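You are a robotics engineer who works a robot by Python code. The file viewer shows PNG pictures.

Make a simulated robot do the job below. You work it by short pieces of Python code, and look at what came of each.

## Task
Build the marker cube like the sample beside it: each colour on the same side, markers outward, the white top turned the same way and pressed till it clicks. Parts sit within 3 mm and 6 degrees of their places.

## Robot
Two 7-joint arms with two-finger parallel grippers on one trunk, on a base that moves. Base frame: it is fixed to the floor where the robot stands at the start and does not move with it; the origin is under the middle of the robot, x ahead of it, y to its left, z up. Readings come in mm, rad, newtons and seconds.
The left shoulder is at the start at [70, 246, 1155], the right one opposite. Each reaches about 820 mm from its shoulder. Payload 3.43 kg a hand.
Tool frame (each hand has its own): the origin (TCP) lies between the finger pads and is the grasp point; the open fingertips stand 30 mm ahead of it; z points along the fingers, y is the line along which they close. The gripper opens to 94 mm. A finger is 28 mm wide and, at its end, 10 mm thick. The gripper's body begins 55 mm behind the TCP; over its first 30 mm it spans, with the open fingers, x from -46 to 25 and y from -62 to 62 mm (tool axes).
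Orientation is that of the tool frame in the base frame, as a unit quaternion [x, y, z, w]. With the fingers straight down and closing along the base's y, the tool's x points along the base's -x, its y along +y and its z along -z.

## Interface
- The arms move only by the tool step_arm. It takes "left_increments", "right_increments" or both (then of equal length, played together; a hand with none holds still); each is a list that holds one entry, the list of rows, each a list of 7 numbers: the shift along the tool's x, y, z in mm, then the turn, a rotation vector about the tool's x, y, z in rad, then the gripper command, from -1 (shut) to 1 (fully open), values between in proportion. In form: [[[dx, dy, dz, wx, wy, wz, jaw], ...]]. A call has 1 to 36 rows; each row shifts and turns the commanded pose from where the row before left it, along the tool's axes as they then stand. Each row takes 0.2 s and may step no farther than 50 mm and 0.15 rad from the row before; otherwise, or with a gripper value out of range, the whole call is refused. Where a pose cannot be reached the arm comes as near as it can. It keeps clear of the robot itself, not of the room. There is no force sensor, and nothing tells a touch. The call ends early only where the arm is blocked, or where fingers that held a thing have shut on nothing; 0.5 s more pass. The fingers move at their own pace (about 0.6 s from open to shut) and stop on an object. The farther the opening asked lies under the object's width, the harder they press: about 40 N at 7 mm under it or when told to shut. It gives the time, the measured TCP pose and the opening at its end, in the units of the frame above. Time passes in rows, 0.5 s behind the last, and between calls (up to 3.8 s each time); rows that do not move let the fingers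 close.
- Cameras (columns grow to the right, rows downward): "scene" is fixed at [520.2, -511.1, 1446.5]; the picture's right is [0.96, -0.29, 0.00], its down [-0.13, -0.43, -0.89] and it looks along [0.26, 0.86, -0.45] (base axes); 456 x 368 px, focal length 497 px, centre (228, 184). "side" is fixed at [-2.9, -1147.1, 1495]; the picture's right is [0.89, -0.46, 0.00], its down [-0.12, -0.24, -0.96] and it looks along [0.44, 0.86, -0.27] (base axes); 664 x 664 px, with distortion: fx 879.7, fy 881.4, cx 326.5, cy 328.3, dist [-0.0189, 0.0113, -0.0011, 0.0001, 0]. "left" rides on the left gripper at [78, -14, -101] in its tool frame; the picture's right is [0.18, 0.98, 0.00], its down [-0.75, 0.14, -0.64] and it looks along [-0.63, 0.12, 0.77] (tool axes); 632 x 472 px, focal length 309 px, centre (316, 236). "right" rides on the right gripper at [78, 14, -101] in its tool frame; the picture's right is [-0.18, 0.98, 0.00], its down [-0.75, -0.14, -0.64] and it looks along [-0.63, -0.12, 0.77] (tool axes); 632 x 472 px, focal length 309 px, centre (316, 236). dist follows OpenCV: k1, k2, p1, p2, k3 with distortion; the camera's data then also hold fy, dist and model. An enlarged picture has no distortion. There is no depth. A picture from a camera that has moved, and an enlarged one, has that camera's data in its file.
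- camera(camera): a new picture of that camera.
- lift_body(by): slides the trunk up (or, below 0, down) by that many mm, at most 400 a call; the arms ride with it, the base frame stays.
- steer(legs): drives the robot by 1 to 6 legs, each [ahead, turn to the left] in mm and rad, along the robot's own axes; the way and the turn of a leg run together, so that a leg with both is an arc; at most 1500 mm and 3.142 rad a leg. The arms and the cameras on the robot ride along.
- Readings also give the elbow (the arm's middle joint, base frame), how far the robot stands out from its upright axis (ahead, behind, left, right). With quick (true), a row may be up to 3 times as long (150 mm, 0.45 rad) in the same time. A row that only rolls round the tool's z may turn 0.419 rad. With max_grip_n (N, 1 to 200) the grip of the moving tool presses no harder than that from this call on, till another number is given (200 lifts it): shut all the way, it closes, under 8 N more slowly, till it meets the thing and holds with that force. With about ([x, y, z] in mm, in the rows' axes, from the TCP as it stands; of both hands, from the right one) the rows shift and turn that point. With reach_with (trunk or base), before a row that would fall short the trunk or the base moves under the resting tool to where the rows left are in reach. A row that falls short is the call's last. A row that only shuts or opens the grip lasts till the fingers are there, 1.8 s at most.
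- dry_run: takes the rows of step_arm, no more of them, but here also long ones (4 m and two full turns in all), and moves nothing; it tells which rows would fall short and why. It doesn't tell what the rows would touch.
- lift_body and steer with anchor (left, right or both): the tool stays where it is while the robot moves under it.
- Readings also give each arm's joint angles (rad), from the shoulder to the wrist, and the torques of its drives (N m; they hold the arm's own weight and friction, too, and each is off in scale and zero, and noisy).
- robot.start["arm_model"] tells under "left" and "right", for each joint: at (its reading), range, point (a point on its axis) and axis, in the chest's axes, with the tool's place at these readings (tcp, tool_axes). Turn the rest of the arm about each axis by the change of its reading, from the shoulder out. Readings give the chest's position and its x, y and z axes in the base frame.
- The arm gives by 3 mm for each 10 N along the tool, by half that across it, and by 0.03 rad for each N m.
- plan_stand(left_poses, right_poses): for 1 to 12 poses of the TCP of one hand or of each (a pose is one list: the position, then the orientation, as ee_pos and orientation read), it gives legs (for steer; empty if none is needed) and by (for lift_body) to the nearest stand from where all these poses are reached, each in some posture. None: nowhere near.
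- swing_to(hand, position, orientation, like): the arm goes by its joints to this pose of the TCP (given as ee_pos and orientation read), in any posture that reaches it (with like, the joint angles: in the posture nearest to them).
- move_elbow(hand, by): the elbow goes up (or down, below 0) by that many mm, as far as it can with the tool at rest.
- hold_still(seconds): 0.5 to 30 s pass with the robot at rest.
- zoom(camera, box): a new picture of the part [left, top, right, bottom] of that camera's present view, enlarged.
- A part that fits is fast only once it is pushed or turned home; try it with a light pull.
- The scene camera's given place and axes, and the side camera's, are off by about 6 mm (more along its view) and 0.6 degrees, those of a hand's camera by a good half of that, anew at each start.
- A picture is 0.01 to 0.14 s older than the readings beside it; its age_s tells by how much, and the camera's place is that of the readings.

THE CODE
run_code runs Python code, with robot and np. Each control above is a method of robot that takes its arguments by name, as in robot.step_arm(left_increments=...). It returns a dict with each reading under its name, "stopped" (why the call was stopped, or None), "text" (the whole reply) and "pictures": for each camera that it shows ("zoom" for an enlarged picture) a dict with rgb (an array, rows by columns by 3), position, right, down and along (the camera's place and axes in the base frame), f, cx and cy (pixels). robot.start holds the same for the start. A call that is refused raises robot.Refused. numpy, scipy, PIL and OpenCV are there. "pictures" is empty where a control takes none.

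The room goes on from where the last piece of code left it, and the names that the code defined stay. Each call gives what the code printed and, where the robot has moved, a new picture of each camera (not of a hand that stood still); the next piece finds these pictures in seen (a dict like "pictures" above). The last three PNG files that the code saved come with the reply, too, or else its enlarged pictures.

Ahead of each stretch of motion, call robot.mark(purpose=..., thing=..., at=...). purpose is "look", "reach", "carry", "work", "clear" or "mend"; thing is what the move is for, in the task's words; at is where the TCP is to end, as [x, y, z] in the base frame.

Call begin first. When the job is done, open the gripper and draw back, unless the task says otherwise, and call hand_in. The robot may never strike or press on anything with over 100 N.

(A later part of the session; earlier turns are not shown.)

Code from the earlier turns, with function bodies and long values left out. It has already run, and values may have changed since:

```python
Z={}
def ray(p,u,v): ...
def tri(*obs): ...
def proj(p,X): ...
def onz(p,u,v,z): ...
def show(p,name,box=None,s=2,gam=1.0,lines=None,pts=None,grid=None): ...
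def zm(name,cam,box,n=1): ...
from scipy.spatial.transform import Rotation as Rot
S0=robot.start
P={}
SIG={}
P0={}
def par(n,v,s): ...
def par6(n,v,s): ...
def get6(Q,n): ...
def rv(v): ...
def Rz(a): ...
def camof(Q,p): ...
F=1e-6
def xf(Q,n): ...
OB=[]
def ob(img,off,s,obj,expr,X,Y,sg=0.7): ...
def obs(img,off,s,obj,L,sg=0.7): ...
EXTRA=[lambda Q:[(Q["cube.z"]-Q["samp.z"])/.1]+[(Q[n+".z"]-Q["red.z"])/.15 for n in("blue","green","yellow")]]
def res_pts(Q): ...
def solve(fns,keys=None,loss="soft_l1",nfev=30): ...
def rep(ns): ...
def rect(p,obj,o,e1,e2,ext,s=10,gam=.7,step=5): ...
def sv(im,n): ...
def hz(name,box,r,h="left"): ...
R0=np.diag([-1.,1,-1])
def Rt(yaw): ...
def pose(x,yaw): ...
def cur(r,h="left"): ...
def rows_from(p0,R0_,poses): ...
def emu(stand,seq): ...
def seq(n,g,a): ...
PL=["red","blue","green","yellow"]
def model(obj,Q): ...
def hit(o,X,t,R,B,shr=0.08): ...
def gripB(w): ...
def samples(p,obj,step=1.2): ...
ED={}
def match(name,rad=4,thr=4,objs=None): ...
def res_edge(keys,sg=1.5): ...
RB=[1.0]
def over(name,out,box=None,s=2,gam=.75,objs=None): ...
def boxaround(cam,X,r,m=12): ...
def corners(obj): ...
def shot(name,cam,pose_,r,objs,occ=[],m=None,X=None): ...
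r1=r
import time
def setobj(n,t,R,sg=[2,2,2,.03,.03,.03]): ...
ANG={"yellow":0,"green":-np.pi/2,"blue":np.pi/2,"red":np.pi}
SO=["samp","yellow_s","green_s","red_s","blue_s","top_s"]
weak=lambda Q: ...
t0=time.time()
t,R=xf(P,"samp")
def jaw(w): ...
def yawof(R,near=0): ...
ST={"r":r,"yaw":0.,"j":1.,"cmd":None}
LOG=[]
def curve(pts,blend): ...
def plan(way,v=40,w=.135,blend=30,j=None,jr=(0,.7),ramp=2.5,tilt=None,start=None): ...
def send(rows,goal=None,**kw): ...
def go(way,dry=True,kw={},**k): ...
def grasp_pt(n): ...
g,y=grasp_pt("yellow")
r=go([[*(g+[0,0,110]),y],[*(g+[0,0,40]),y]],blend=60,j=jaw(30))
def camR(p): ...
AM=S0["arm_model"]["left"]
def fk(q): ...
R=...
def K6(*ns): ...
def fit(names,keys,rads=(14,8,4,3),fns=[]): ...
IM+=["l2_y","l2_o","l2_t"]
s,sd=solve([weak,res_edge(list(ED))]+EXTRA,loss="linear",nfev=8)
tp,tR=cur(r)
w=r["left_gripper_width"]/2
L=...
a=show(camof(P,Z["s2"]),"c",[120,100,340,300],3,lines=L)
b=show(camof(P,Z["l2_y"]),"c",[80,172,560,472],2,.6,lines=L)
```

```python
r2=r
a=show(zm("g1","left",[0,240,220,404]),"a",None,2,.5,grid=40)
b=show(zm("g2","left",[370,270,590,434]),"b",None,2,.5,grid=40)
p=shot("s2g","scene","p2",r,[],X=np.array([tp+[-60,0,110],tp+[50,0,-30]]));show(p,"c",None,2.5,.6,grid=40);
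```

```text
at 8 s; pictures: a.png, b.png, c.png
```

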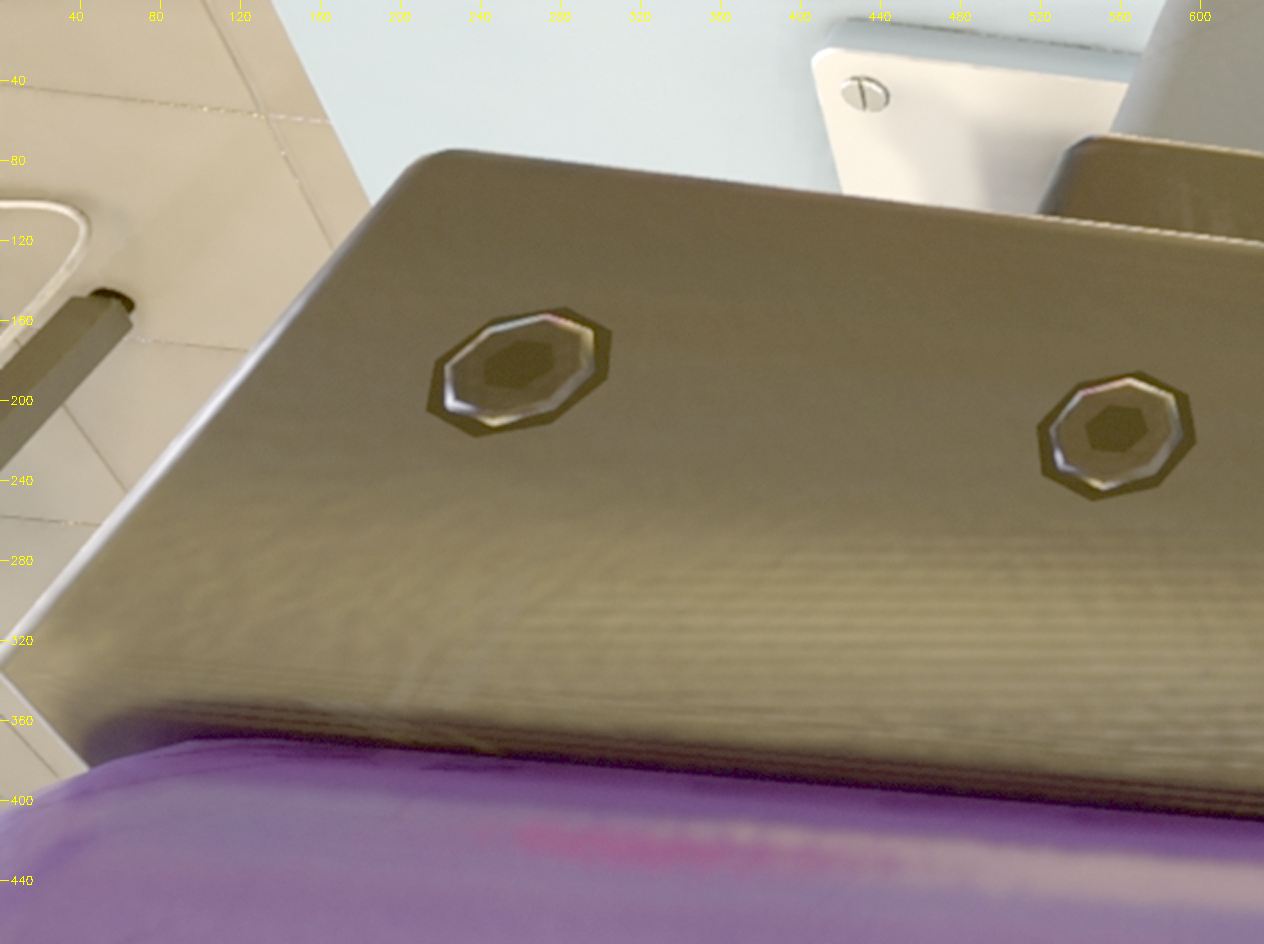

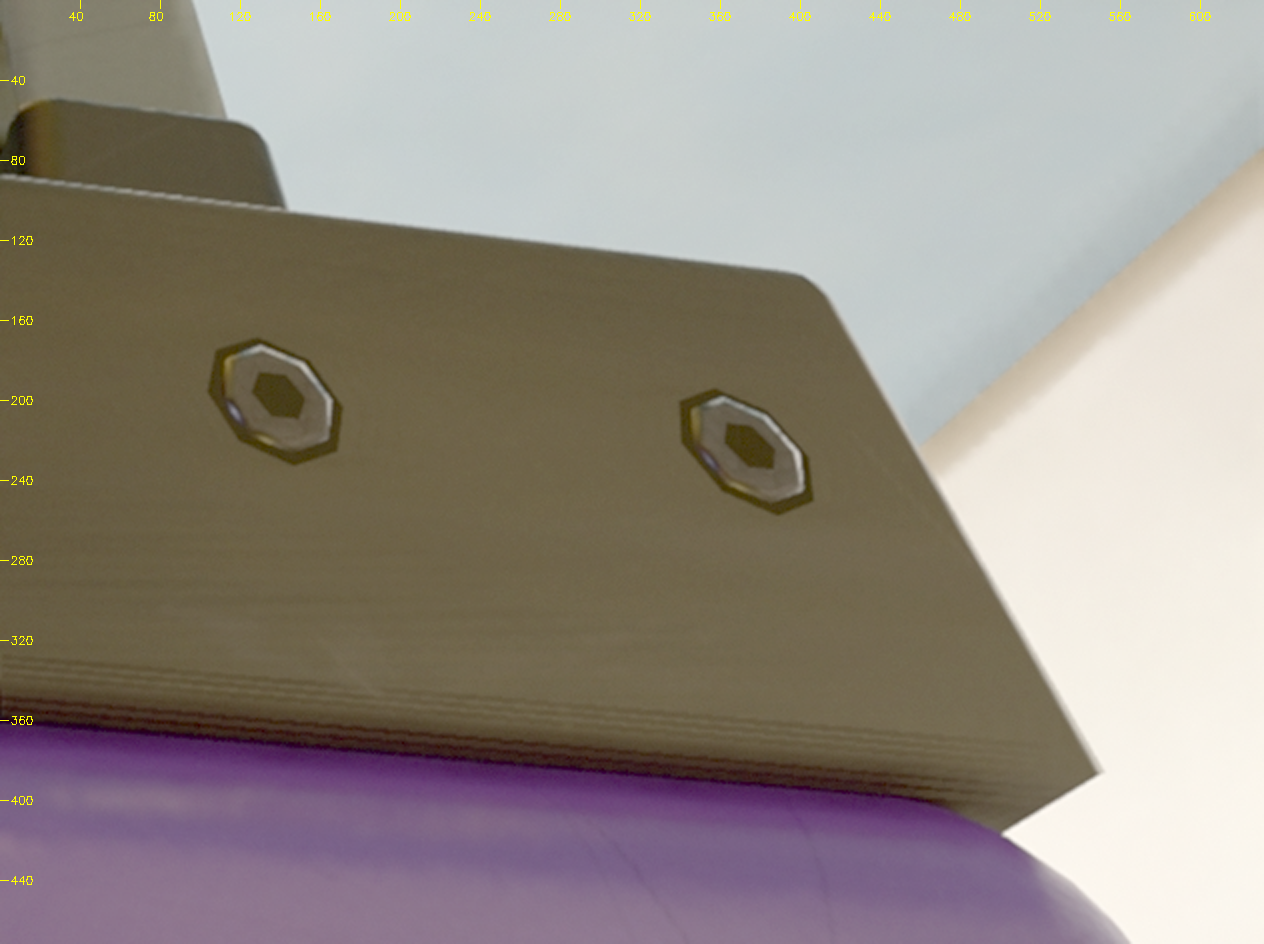

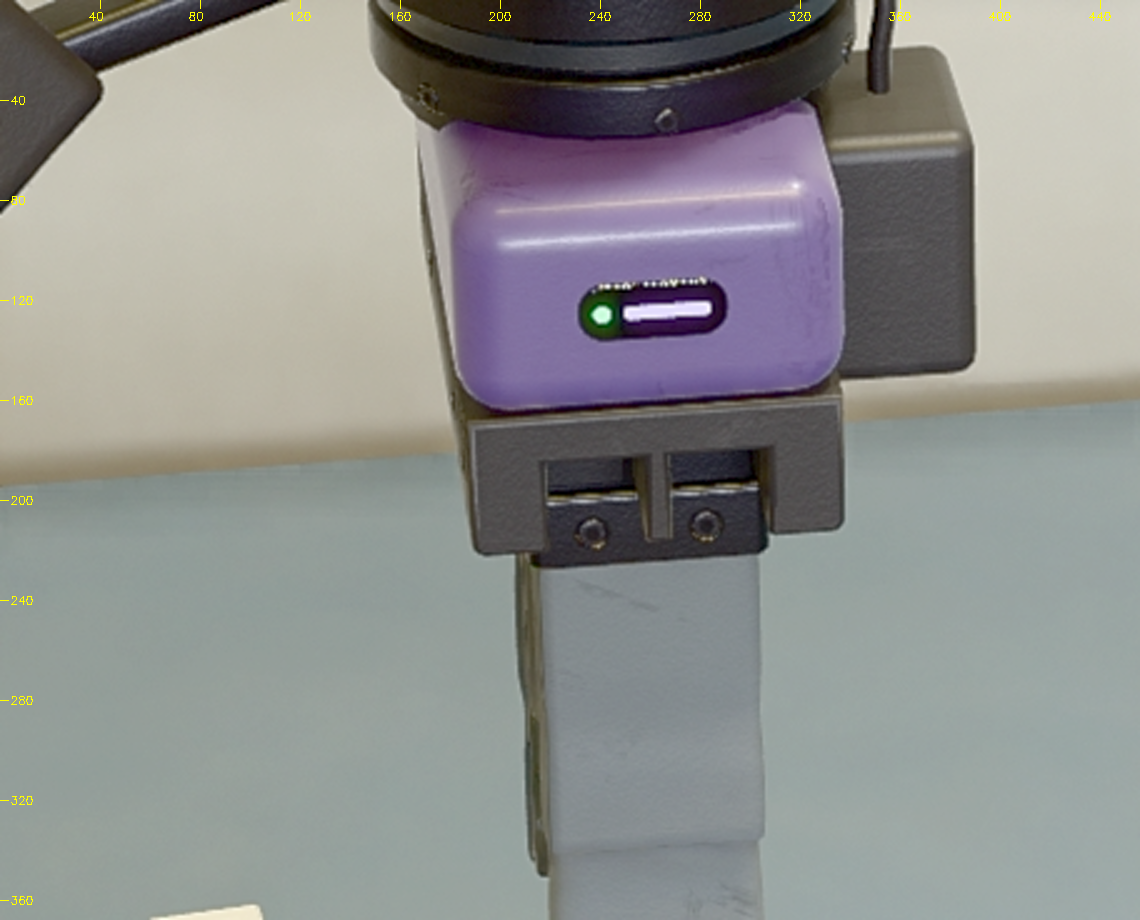

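```python
MP=np.array([77.9,-14.3,-100.6]);MR_=Rot.from_matrix([Z[n]["tR"].T@camR(Z[n]) for n in("l_rack","l1_cube","l2_y")]).mean().as_matrix()
def toolpic(n):
    p={k:v for k,v in Z[n].items() if k in("rgb","f","cx","cy","cam")};p.update(position=MP,right=MR_[:,0],down=MR_[:,1],along=MR_[:,2]);Z["T"+n]=p;return "T"+n
par6("tool",[0]*6,[F]*6)
for n,v,s_ in[("rx",25,.7),("ry",56,5),("rz0",-55,1),("rz1",-75,4),("s1",25,8),("s2",45,8),("sz",-65,5),("fx",13.5,.7),("fo",1,1),("fz",30,.5),("fy0",0,2),("fy2",0,2)]: par(n,v,s_)
obs(toolpic("g1"),(0,0),2,"tool",[("rx,-s2,sz",520,371),("rx,-s1,sz",1116,436),("rx,-ry,rz0",420,144.5),("rx,-ry,rz1",-5,666)],.5)
obs(toolpic("g2"),(0,0),2,"tool",[("rx,s2,sz",747,452),("rx,s1,sz",275.5,401),("rx,ry,rz0",815,275),("rx,ry,rz1",1103,771)],.5)
obs(toolpic("l2_y"),(0,0),2,"tool",[("fx,fy2-14.6-fo,fz",431,528),("fx,fy2+14.6+fo,fz",872,603)],.6)
obs(toolpic("l_f1"),(0,0),1.5,"tool",[("fx,fy0-46.9-fo,fz",651,86),("-fx,fy0-46.9-fo,fz",664,325)],.8)
obs(toolpic("l_f2"),(0,0),1.5,"tool",[("fx,fy0+46.9+fo,fz",305,69),("-fx,fy0+46.9+fo,fz",217,273)],.8)
def tcp_of(Q,name):
    c=camof(Q,Z[name]);m=camof(Q,Z["Tg1"]);R=camR(c)@camR(m).T;return c["position"]-R@m["position"],R
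POSEPIC={"left0":"l_rack","p1":"l1_cube","p2":"l2_y"}
def xf(Q,n):
    if n[0]=="@": return tcp_of(Q,POSEPIC[n[1:]])
    e=get6(Q,n);return e[:3],Rz(e[5])@rv([e[3],e[4],0])
obs("s2g",(0,0),2.5,"@p2",[("rx,-ry,rz1",470,424),("-rx,-ry,rz1",843,394),("rx,-ry,rz0",472,556),("-rx,-ry,rz0",845,528)],.5)
obs("d_fing",(0,0),1.5,"@left0",[("rx,-ry,rz1",445,261),("-rx,-ry,rz1",748,236),("rx,-ry,rz0",447,396),("-rx,-ry,rz0",749,371),("rx,ry,rz0",236,293),("rx,-s2,sz",425,325),("rx,-s1,sz",383,305),("rx,s1,sz",285,261),("fx,fy0+46.9+fo,fz",310,814),("-fx,fy0+46.9+fo,fz",470,797)],.5)
def res_read(names=None):
    def f(Q):
        r=[]
        for k in names or POSEPIC:
            p=Z[POSEPIC[k]];t,R=tcp_of(Q,POSEPIC[k]);r+=[*(t-p["tp"])/.7,*Rot.from_matrix(R@p["tR"].T).as_rotvec()/.002]
        return r
    return f
for k in POSEPIC:
    for a in"xyz":SIG[k+"."+a]=.6
def full():
    global sd
    s,sd=solve([weak,res_edge(list(ED)),res_read()]+EXTRA,loss="linear",nfev=10);return s
s=full()
rep(["scene","side","left","right","left0","p1","p2","cube","top"]+PL)
print({k:round(float(v),2) for k,v in P.items() if "." not in k})
e=np.array(res_pts(P)).reshape(-1,2)
for o,x in list(zip(OB,e))[-28:]: print(o[0],o[-1],x*o[5])
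print(xf(P,"@p2")[0],cur(r)[0],grasp_pt("yellow"))
```

```text
scene [  21.5181  -65.6555 -164.4969   -0.0455   -0.064    -0.0003] +- [1.1924 1.1223 0.9406 0.001  0.001  0.0005]
side [ -42.9709  -24.5853 -308.0669   -0.0066   -0.0172   -0.0231] +- [2.0646 1.6772 1.6689 0.0008 0.001  0.0005]
left [ -0.7312  18.5398 -58.5551   0.0967   0.0592   0.0037] +- [0.1496 0.3277 0.4957 0.001  0.001  0.0007]
right [ -34.6241  -28.3    -109.5239    0.0124    0.0017   -0.0288] +- [1.0831 1.152  1.15   0.0017 0.0019 0.0019]
left0 [ 35.6646 -11.3944 -28.629    0.0369   0.0995   0.0245] +- [0.375  0.3763 0.3358 0.001  0.0009 0.0009]
p1 [ 6.1051 -3.4412 15.072  -0.0168 -0.048  -0.0174] +- [0.3579 0.3448 0.3908 0.0009 0.001  0.0009]
p2 [-41.8744  13.8032   3.6514  -0.0089  -0.0362  -0.026 ] +- [0.2897 0.3233 0.3578 0.0011 0.0011 0.001 ]
cube [868.3699 226.4664 929.0926   0.       0.      -0.0973] +- [0.3074 0.3598 0.4341 0.     0.     0.0014]
top [552.7974 493.6801 844.877    0.       0.       0.0166] +- [0.408  0.464  0.5451 0.     0.     0.0028]
red [533.4122 275.4469 899.0926   0.0268   0.0046  -0.1031] +- [0.3646 0.3869 0.4675 0.0031 0.0019 0.0024]
blue [625.0174 265.6837 898.9108   0.0432   0.0066  -0.1056] +- [0.3396 0.3866 0.4664 0.0046 0.0019 0.004 ]
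green [543.0895 374.8516 900.2618   0.0245   0.0192  -0.0903] +- [0.3625 0.3865 0.476  0.0028 0.0016 0.0022]
yellow [633.6675 364.7388 899.6967   0.0476   0.0023  -0.1103] +- [0.3359 0.361  0.467  0.0021 0.0017 0.0018]
{'W': 41.06, 'H': 74.04, 'lipe': 26.14, 'pegh': 10.93, 'sa': 95.29, 'sb': 60.39, 'cw': 32.53, 'cd': 13.5, 'ch': 8.47, 'pt': 4.17, 'pw': 29.56, 'mk': 20.92, 'mz': 29.16, 'tw': 32.35, 'th': 29.5, 'tm': 24.17, 'bs': 53.68, 'bz': 105.87, 'core': 29.0, 'sw': 26.2, 'so': 33.8, 'Hs': 61.11, 'ph': 85.45, 'sh': 25.0, 'rx': 29.45, 'ry': 71.6, 'rz0': -85.06, 'rz1': -114.16, 's1': 33.84, 's2': 61.17, 'sz': -97.67, 'fx': 23.82, 'fo': 14.49, 'fz': 46.5, 'fy0': -1.54, 'fy2': 3.64}
Tg1 rx,-s2,sz [-0.816  -1.8077]
Tg1 rx,-s1,sz [11.9185 -1.7585]
Tg1 rx,-ry,rz0 [4.8531 6.4862]
Tg1 rx,-ry,rz1 [-14.9074   0.7003]
Tg2 rx,s2,sz [-0.5873 -5.1568]
Tg2 rx,s1,sz [14.6144 -2.7591]
Tg2 rx,ry,rz0 [-16.2434   5.7425]
Tg2 rx,ry,rz1 [  1.1866 -13.896 ]
Tl2_y fx,fy2-14.6-fo,fz [-27.3607  12.6806]
Tl2_y fx,fy2+14.6+fo,fz [21.5567 27.0895]
Tl_f1 fx,fy0-46.9-fo,fz [29.1989 17.0494]
Tl_f1 -fx,fy0-46.9-fo,fz [14.7938 42.3996]
Tl_f2 fx,fy0+46.9+fo,fz [-76.7799  10.3509]
Tl_f2 -fx,fy0+46.9+fo,fz [-77.4465  33.6689]
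s2g rx,-ry,rz1 [24.1034 -5.0751]
s2g -rx,-ry,rz1 [36.4215 -7.775 ]
s2g rx,-ry,rz0 [31.7583 11.0541]
s2g -rx,-ry,rz0 [41.9092  7.6211]
d_fing rx,-ry,rz1 [ 0.4925 -2.491 ]
d_fing -rx,-ry,rz1 [-43.5552  19.8431]
d_fing rx,-ry,rz0 [-8.609  -9.2788]
d_fing -rx,-ry,rz0 [-52.5407  11.7923]
d_fing rx,ry,rz0 [ -8.0247 -23.4462]
d_fing rx,-s2,sz [-1.4393 -4.1493]
d_fing rx,-s1,sz [-1.4131 -6.8902]
d_fing rx,s1,sz [ -2.4426 -15.6899]
d_fing fx,fy0+46.9+fo,fz [-62.2469 -16.1095]
d_fing -fx,fy0+46.9+fo,fz [-49.1077  -4.5083]
[659.2856 350.9699 960.2823] [701.6 338.  956.7] (array([633.265 , 361.1044, 918.1967]), np.float64(-0.11031318676148234))
at 8 s; pictures: none, as the robot has not moved
```

```python
RT=cur(S0,"right");par6("rt",[0]*6,[.5,.5,.5,.0015,.0015,.0015])
def xf(Q,n):
    if n[0]=="@": return tcp_of(Q,POSEPIC[n[1:]])
    e=get6(Q,n)
    if n=="rt": return RT[0]+e[:3],rv(e[3:])@RT[1]
    return e[:3],Rz(e[5])@rv([e[3],e[4],0])
OB=[(o[0],"rt",compile(o[-1].replace("fy0+",""),"e","eval"))+o[3:] if o[0]=="d_fing" else o for o in OB]
P.update(P0)
s,sd=solve([res_pts,res_read()]+EXTRA)
t,R=xf(P,"samp")
for n,a in ANG.items(): setobj(n+"_s",t+R@Rz(a)@[0,-29.4,14.3],R@Rz(a),[5,5,5,.005,.005,.01])
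setobj("top_s",t+[0,0,23.5],R,[5,5,5,.005,.005,.01])
RB[0]=4;full();RB[0]=1
for n in IM: match(n,3)
s=full()
rep(["scene","side","left","right","left0","p1","p2","cube","top"]+PL)
print({k:round(float(v),2) for k,v in P.items() if "." not in k})
e=np.array(res_pts(P)).reshape(-1,2)
for o,x in list(zip(OB,e))[-28:]: print(o[0],o[-1],x*o[5])
print(xf(P,"@p2")[0],cur(r)[0],grasp_pt("yellow"))
print({n:round(float(np.sqrt(np.mean(res_edge([k for k in ED if k[0]==n],1)(P)**2))),2) for n in IM})
```

```text
scene [ 1.6262  1.0978 -2.921  -0.0062  0.0022  0.0015] +- [0.7022 0.7195 1.1712 0.0006 0.0008 0.0005]
side [-0.9117  0.8047  0.8154 -0.0046 -0.0046 -0.0102] +- [1.282  1.0044 2.0377 0.0006 0.0008 0.0004]
left [ 5.1276  1.6016  3.8463  0.001  -0.0022  0.0003] +- [0.0949 0.3067 0.4542 0.001  0.001  0.0006]
right [ 2.595   2.0412  5.9914  0.0016  0.009  -0.0044] +- [0.8863 0.8168 0.9007 0.0016 0.0018 0.0017]
left0 [-0.4006 -0.5715  0.5285  0.0002  0.0015 -0.0003] +- [0.3956 0.3775 0.3825 0.0009 0.001  0.0008]
p1 [-0.1775  0.995   0.2732 -0.0002 -0.0005  0.0007] +- [0.3323 0.3512 0.3329 0.0008 0.0009 0.0008]
p2 [ 0.8886 -0.4321  0.3426 -0.0013 -0.0004  0.0003] +- [0.2952 0.3186 0.3383 0.001  0.001  0.0008]
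cube [900.9701 223.0171 919.0586   0.       0.      -0.1288] +- [0.4524 0.4196 0.5776 0.     0.     0.001 ]
top [643.1924 474.2371 842.2693   0.       0.      -0.0221] +- [0.4089 0.418  0.6303 0.     0.     0.0015]
red [613.6477 263.9817 897.4129   0.0466   0.0008  -0.1258] +- [0.3227 0.3441 0.5764 0.0026 0.0013 0.002 ]
blue [692.9181 253.4641 897.5621   0.0429   0.0002  -0.1328] +- [0.3254 0.3548 0.5746 0.0028 0.0012 0.0023]
green [625.3008 353.7061 897.1485   0.0472   0.0005  -0.1271] +- [0.3453 0.3386 0.5791 0.0021 0.0012 0.0017]
yellow [704.6763 343.3107 897.2399   0.0481  -0.0007  -0.1297] +- [0.3464 0.3571 0.581  0.002  0.0012 0.0018]
{'W': 36.0, 'H': 63.3, 'lipe': 23.0, 'pegh': 9.29, 'sa': 86.1, 'sb': 56.05, 'cw': 28.39, 'cd': 11.95, 'ch': 7.18, 'pt': 4.05, 'pw': 25.77, 'mk': 18.1, 'mz': 24.68, 'tw': 28.85, 'th': 21.81, 'tm': 21.51, 'bs': 46.03, 'bz': 90.17, 'core': 29.0, 'sw': 26.2, 'so': 33.8, 'Hs': 59.32, 'ph': 73.21, 'sh': 12.58, 'rx': 24.04, 'ry': 47.19, 'rz0': -55.85, 'rz1': -74.78, 's1': 21.84, 's2': 39.8, 'sz': -64.38, 'fx': 13.7, 'fo': 0.88, 'fz': 29.68, 'fy0': 0.24, 'fy2': 0.08}
Tg1 rx,-s2,sz [-0.5324  0.6834]
Tg1 rx,-s1,sz [0.5298 0.1345]
Tg1 rx,-ry,rz0 [ 3.6869 -0.0153]
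Tg1 rx,-ry,rz1 [-2.4121 -0.3228]
Tg2 rx,s2,sz [-0.8031 -0.2616]
Tg2 rx,s1,sz [0.5454 0.1955]
Tg2 rx,ry,rz0 [ 0.6085 -0.1547]
Tg2 rx,ry,rz1 [-0.3556  0.1279]
Tl2_y fx,fy2-14.6-fo,fz [-1.1429 -0.3552]
Tl2_y fx,fy2+14.6+fo,fz [1.1674 0.5539]
Tl_f1 fx,fy0-46.9-fo,fz [ 1.1314 -0.2264]
Tl_f1 -fx,fy0-46.9-fo,fz [ 1.2503 -1.0121]
Tl_f2 fx,fy0+46.9+fo,fz [-1.4204  0.3788]
Tl_f2 -fx,fy0+46.9+fo,fz [-1.2898  0.3739]
s2g rx,-ry,rz1 [-1.3364  0.4412]
s2g -rx,-ry,rz1 [-0.1925  2.009 ]
s2g rx,-ry,rz0 [0.3492 0.2405]
s2g -rx,-ry,rz0 [0.0908 0.7169]
d_fing rx,-ry,rz1 [-1.2221  1.7088]
d_fing -rx,-ry,rz1 [-0.1217  3.4243]
d_fing rx,-ry,rz0 [-0.5278 -2.9364]
d_fing -rx,-ry,rz0 [ 0.3074 -2.6495]
d_fing rx,ry,rz0 [-1.7149 -1.5895]
d_fing rx,-s2,sz [1.4    0.6093]
d_fing rx,-s1,sz [1.1708 1.0361]
d_fing rx,s1,sz [0.8025 0.3301]
d_fing fx,fy0+46.9+fo,fz [ 0.0591 -0.0938]
d_fing -fx,fy0+46.9+fo,fz [0.4313 0.0452]
[702.0683 336.7238 956.9825] [701.6 338.  956.7] (array([704.3078, 340.4857, 915.7399]), np.float64(-0.12967993885691947))
{'s_cube6': 0.28, 'd_cube': 0.22, 'd_rack6': 0.44, 'r_rack6': 0.46, 's_rackA': 0.4, 'l_rack': 0.42, 'l1_cube': 0.61, 'd_samp': 0.44, 's_samp6': 0.46, 'l1_samp': 0.35, 'l2_y': 1.07, 'l2_o': 0.74, 'l2_t': 0.45}
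at 8 s; pictures: none, as the robot has not moved
```

```python
OB=[o[:5]+(3.0,)+o[6:] if "ry" in o[-1] else o for o in OB]
for n in("l2_y","l2_o","l2_t"): match(n,5)
s=full();rep(["left","cube","yellow"]);PS=dict(P)
g,y=grasp_pt("yellow");st=xf(P,"@p2");print(g,y,st[0])
assert np.linalg.norm(g-[704.3,340.5,915.7])<2
robot.mark(purpose="reach",thing="yellow marker plate",at=g.tolist())
rows,goal,ST["yaw"]=plan([[*(g+[0,0,20]),y],[*g,y]],v=14,blend=12,start=st,ramp=2)
rows+=[[0]*6+[ST["j"]],[0]*6+[-1]]
r=send(rows,goal,max_grip_n=30)
shot("l3_y","left","p3",r,["yellow"],PL);shot("l3_b","left","p3",r,["blue"],PL);shot("l3_t","left","p3",r,["top"],PL);shot("s3","scene","p3",r,["yellow"],PL)
over("l3_y","a");over("s3","c");
```

```text
left [ 5.2333  1.653   3.97    0.0015 -0.0031 -0.0002] +- [0.1036 0.3207 0.5297 0.001  0.001  0.0008]
cube [901.0984 222.7264 918.9553   0.       0.      -0.1289] +- [0.4965 0.4324 0.6267 0.     0.     0.0011]
yellow [704.5835 342.6844 897.3182   0.0532  -0.0019  -0.1318] +- [0.394  0.3511 0.6273 0.0016 0.0011 0.0014]
[704.256  340.2127 915.8182] -0.1317524506436774 [701.983  336.9087 956.9721]
rows 7 t 10.9 pos [707.3 339.2 915.3] yaw -0.1301 w 10.8 stopped None err [ 3.044  -1.0127 -0.5182] [-0.0021 -0.0019  0.0017] 
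 q [2.532, 0.284, -0.86, 1.995, 0.709, -0.702, -1.253] tq [11.15, -7.98, -1.54, -3.96, 0.0, -0.04, 0.0] chest [394.3, -207.8, 1155.4]
at 11 s; pictures: scene, left, side, a.png, c.png
```

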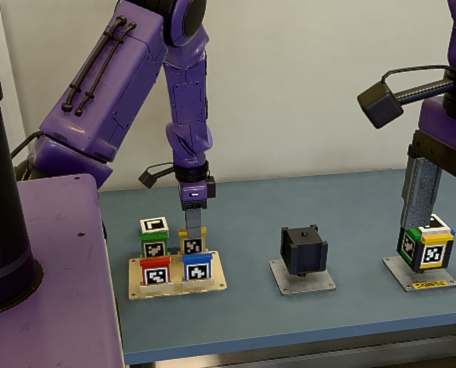

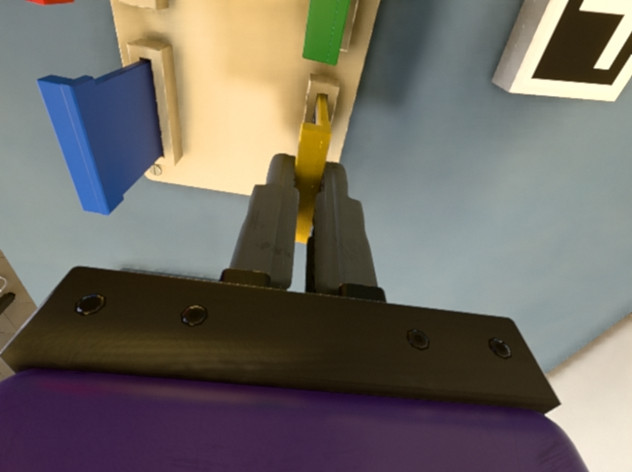

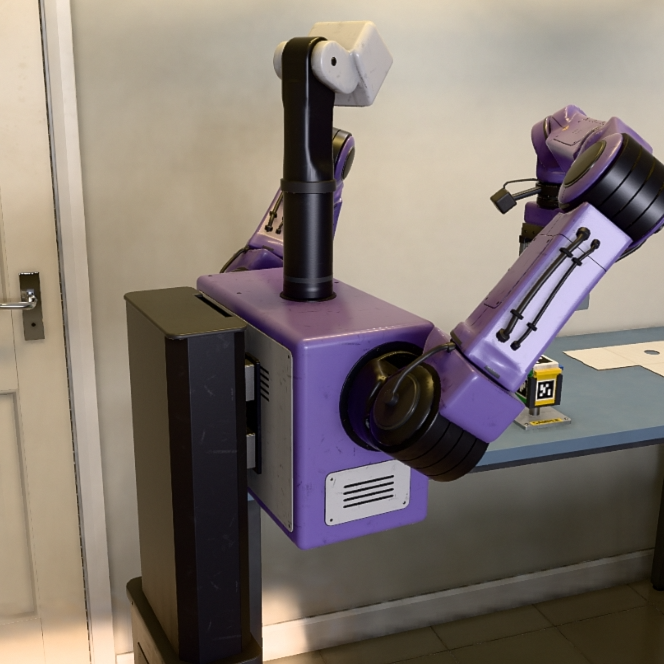

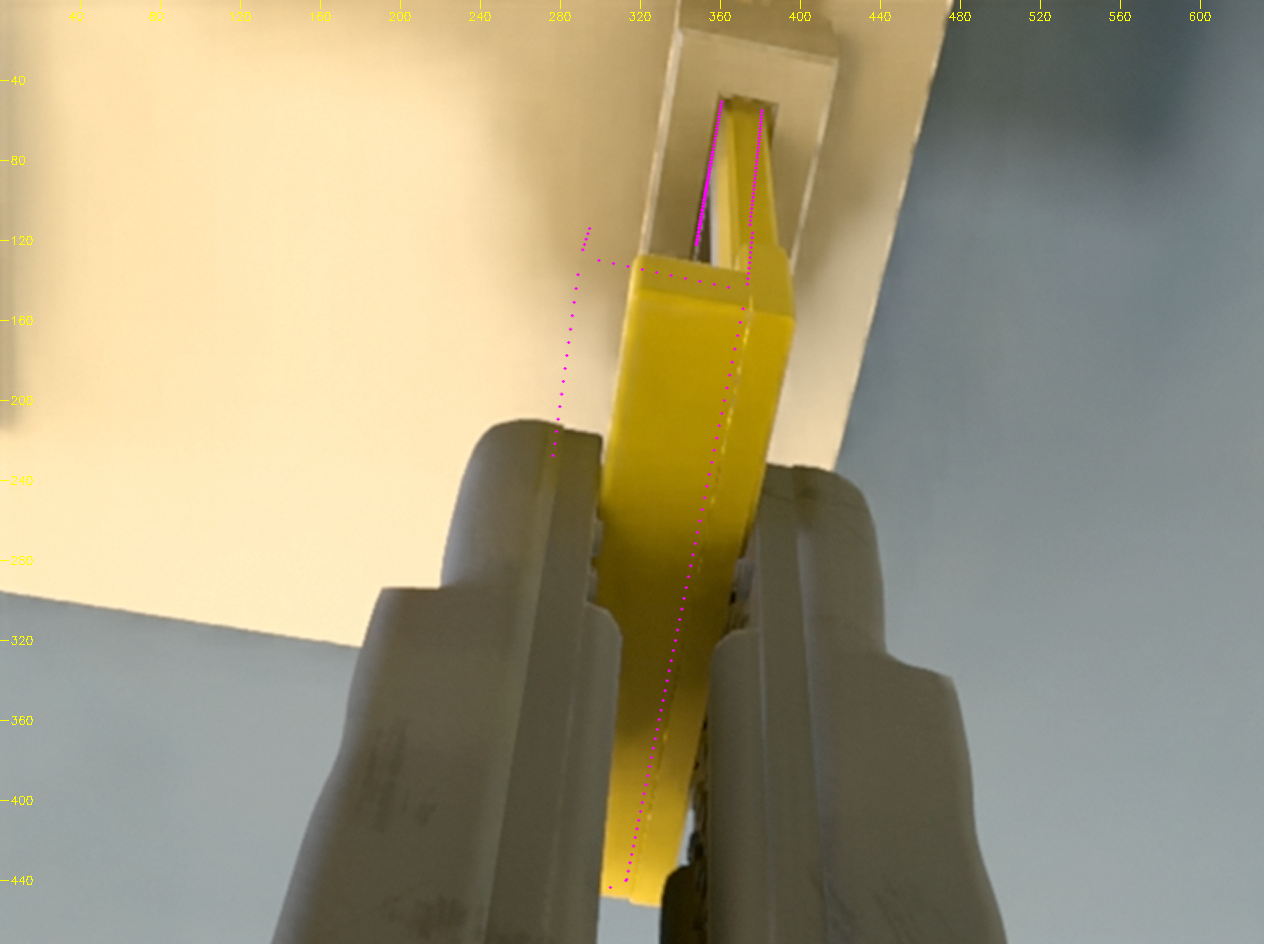

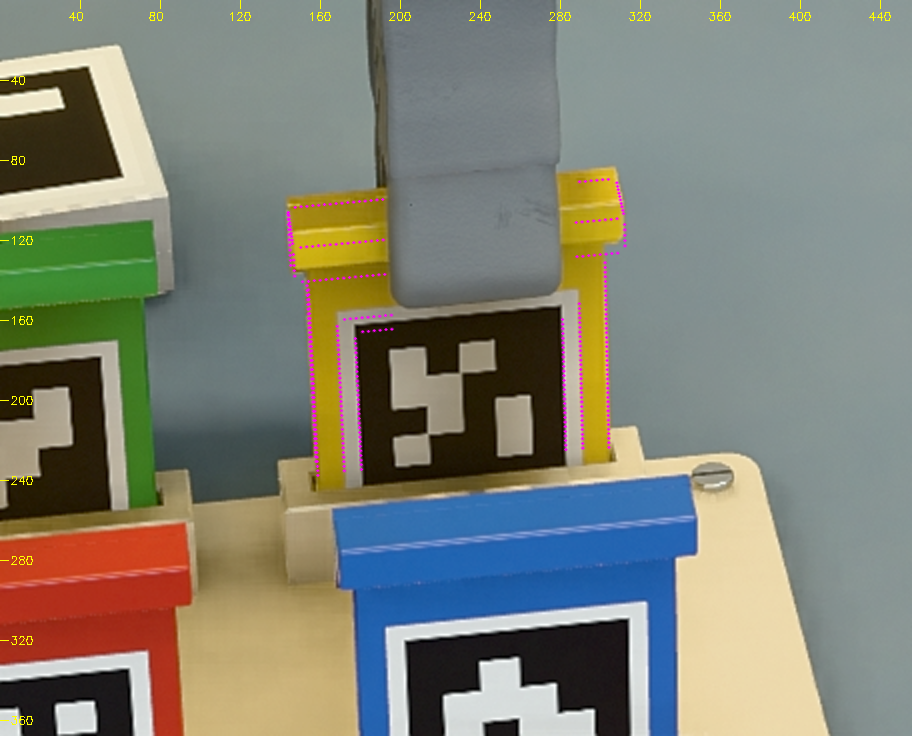

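```python
def regpose(k,pic):
    POSEPIC[k]=pic
    for a in"xyz":SIG[k+"."+a]=.8
    for a in"abc":SIG[k+"."+a]=.002
regpose("p3","l3_y")
shot("l3_g","left","p3",r,["green"],PL)
sd=fit(["l3_b","l3_t","l3_g"],K6("p3"),fns=[res_read(["p3"])]);rep(["p3"])
tp,tR=xf(P,"@p3");print("tcp",tp,yawof(tR),tR[:,2],"read",cur(r)[0])
p,R=fk(r["left_joint angles"]);print("fk",np.array(r["chest axes"]).T@p+r["chest position"])
t,R=xf(P,"yellow");setobj("yellow_3",t+Rz(y)@[0,3,0],Rz(y),[3,3,3,.05,.02,.02])
for n in("l3_y","s3"): Z[n]["objs"]=["yellow_3"];Z[n]["occ"]=["blue","green","red","holdY"]
_model=model
def model(obj,Q):
    if obj.startswith("hold"): return np.array([([-34,-10,-80],[34,6,-55])],float),np.zeros((0,2,3))
    return _model(obj,Q)
setobj("holdY",t+Rz(y)@[0,3,0],Rz(y),[F]*6)
sd=fit(["l3_y","s3"],K6("yellow_3"));rep(["yellow_3"])
def inhand(obj,k):
    tp,tR=xf(P,"@"+k);t,R=xf(P,obj);A=tR@R0.T
    print("in hand",A.T@(t-tp),Rot.from_matrix(A.T@R).as_rotvec());return A.T@(t-tp),A.T@R
IH=inhand("yellow_3","p3")
over("l3_y","a",s=1.5);over("s3","c");over("l3_b","b",s=1.5);
```

```text
rms {'l3_b': 0.69, 'l3_t': 0.7, 'l3_g': 0.54}
p3 [-1.7263 -0.2251  1.0834 -0.005  -0.0015  0.0001] +- [0.0594 0.0625 0.0509 0.0005 0.0009 0.0002]
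tcp [706.1991 340.0781 915.9809] -0.1294607982421649 [ 0.0028 -0.0051 -1.    ] read [707.3 339.2 915.3]
fk [707.2324 339.8894 916.2979]
rms {'l3_y': 0.48, 's3': 0.51}
yellow_3 [705.0519 346.0437 897.4169  -0.0132  -0.0019  -0.1367] +- [0.0621 0.1156 0.1067 0.0013 0.0018 0.0046]
in hand [ -1.971    5.8549 -18.5301] [-0.0085  0.0016 -0.0072]
at 11 s; pictures: a.png, c.png, b.png
```

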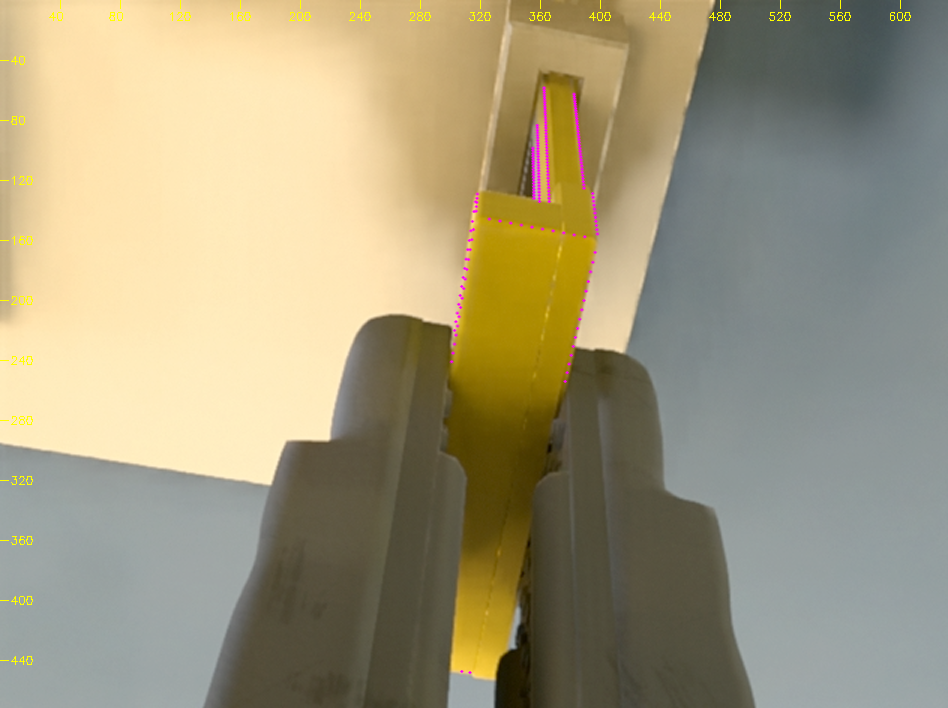

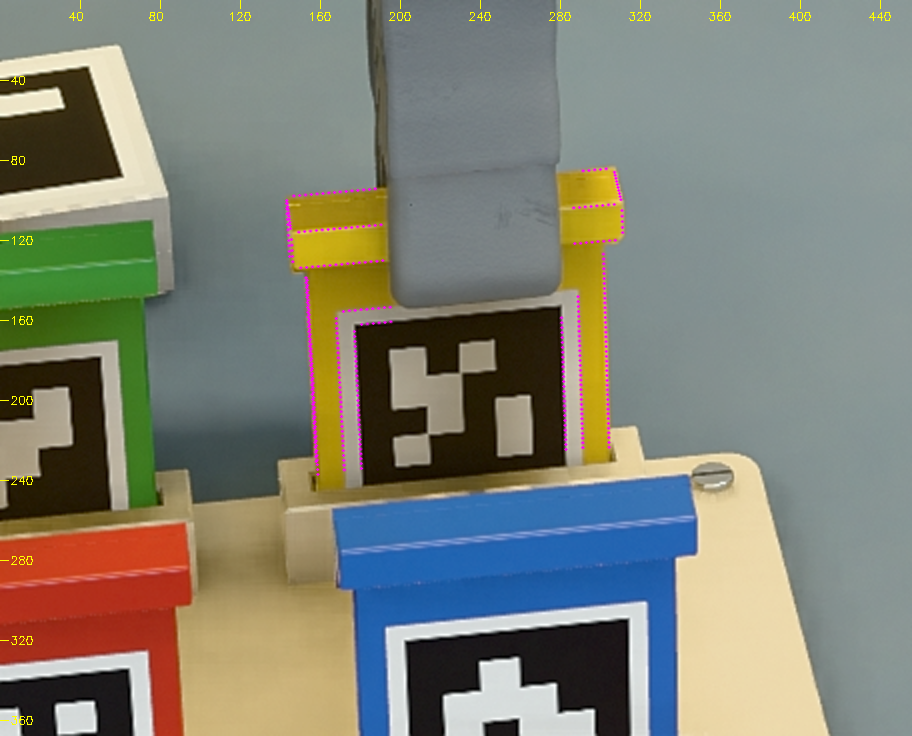

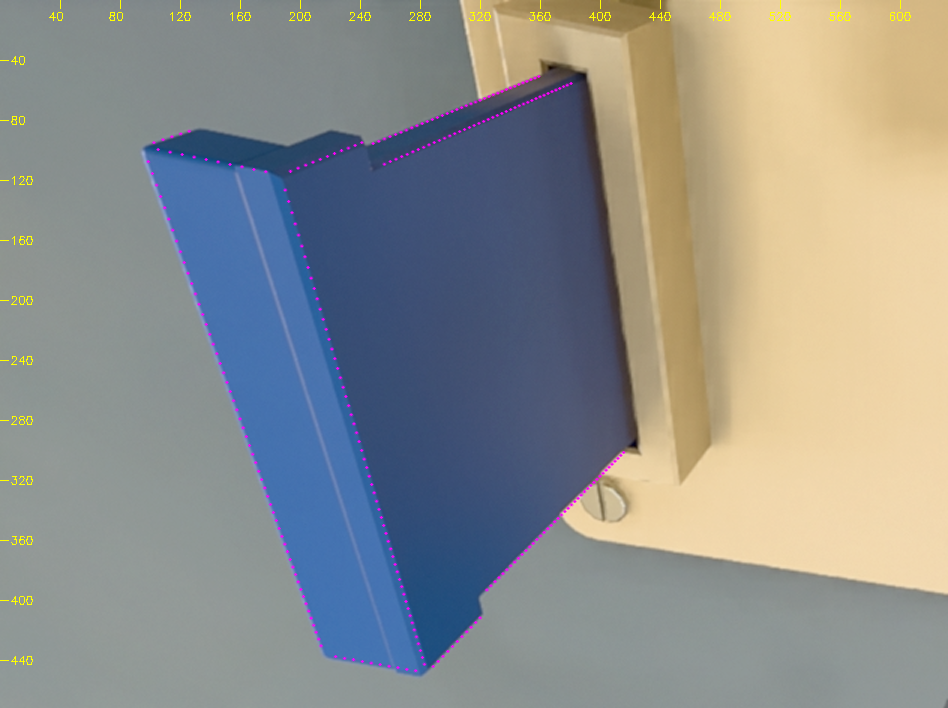

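```python
def slot_tcp(n,h,ih):
    C_,Rc=xf(P,"cube");A=Rc@Rz(ANG[n]);return C_+A@(np.array([0,-29.35,P["ph"]+h])-ih),P["cube.c"]+ANG[n]
q,yq=slot_tcp("yellow",7,IH[0]);qe,_=slot_tcp("yellow",-58.9,IH[0]);st=xf(P,"@p3")
robot.mark(purpose="carry",thing="yellow marker plate",at=qe.tolist())
r=go([[*st[0][:2],1042,yawof(st[1])],[*q[:2],1042,yq],[*q,yq]],blend=[70,22],v=32,ramp=4,start=st)
NP=[3]
def look_slot(n,placed,ih,rads=(14,8,4,3),pics=True):
    NP[0]+=1;k="p%d"%NP[0];o=n+"_"+k;r=ST["r"];tp,tR=cur(r);A=tR@R0.T
    setobj(o,tp+A@ih[0],A@ih[1],[3,3,3,.03,.03,.02])
    C_,Rc=xf(P,"cube");top=C_+np.array([[a,b,0] for a in(-38,38) for b in(-38,38)])@Rc.T
    shot("lc"+k,"left",k,r,["cube"]+placed,[o]);regpose(k,"lc"+k)
    shot("lp"+k,"left",k,r,[o,"cube"],placed,X=corners(o))
    shot("sp"+k,"scene",k,r,[o],["cube"]+placed,X=np.vstack([corners(o),top]))
    fit(["lc"+k],K6(k),rads,fns=[res_read([k])])
    tp,tR=xf(P,"@"+k);A=tR@R0.T;setobj(o,tp+A@ih[0],A@ih[1],[2,2,2,.03,.03,.01])
    fit(["lc"+k,"lp"+k,"sp"+k],K6(k,o),rads[1:],fns=[res_read([k])])
    tp,tR=xf(P,"@"+k);print(k,"tcp",tp,"read",cur(r)[0],"z",tR[:,2]);ih=inhand(o,k)
    t,R=xf(P,o);S=Rc@Rz(ANG[n])
    b=S.T@(t+R@[0,0,-P["ph"]]-C_)+[0,29.35,0];tt=S.T@(t-C_)+[0,29.35,0];e=Rot.from_matrix(S.T@R).as_rotvec()
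    print("bottom off",b,"top off",tt,"rot",e)
    if pics: over("lc"+k,"a",s=1.6,gam=.6);over("lp"+k,"b",s=1.6,gam=.6);over("sp"+k,"c",s=2.4,objs=[o,"cube"])
    return k,o,ih
k,o,IH=look_slot("yellow",[],IH)
```

```text
rows 16 t 14.5 pos [ 897.1  185.  1016.9] yaw -0.1301 w 10.8 stopped None err [-1.4289 -2.5602 -0.8614] [-0.0021 -0.0019 -0.0012] 
 q [2.459, -0.185, -0.595, 1.684, 0.918, -1.194, -0.532] tq [17.77, -2.42, -3.26, -4.3, -0.04, 0.09, -0.06] chest [394.5, -207.9, 1155.4]
rms {'lcp4': 0.59}
rms {'lcp4': 0.56, 'lpp4': 0.63, 'spp4': 0.63}
p4 tcp [ 898.1907  187.2156 1017.2493] read [ 897.1  185.  1016.9] z [-0.0005 -0.0035 -1.    ]
in hand [ -1.9781   6.0043 -19.6026] [-0.0127  0.0112 -0.0038]
bottom off [-1.12   -1.4945  5.4085] top off [-0.2941 -0.3038 78.6703] rot [-0.0163  0.0112 -0.0046]
at 14 s; pictures: scene, left, side, a.png, b.png, c.png
```

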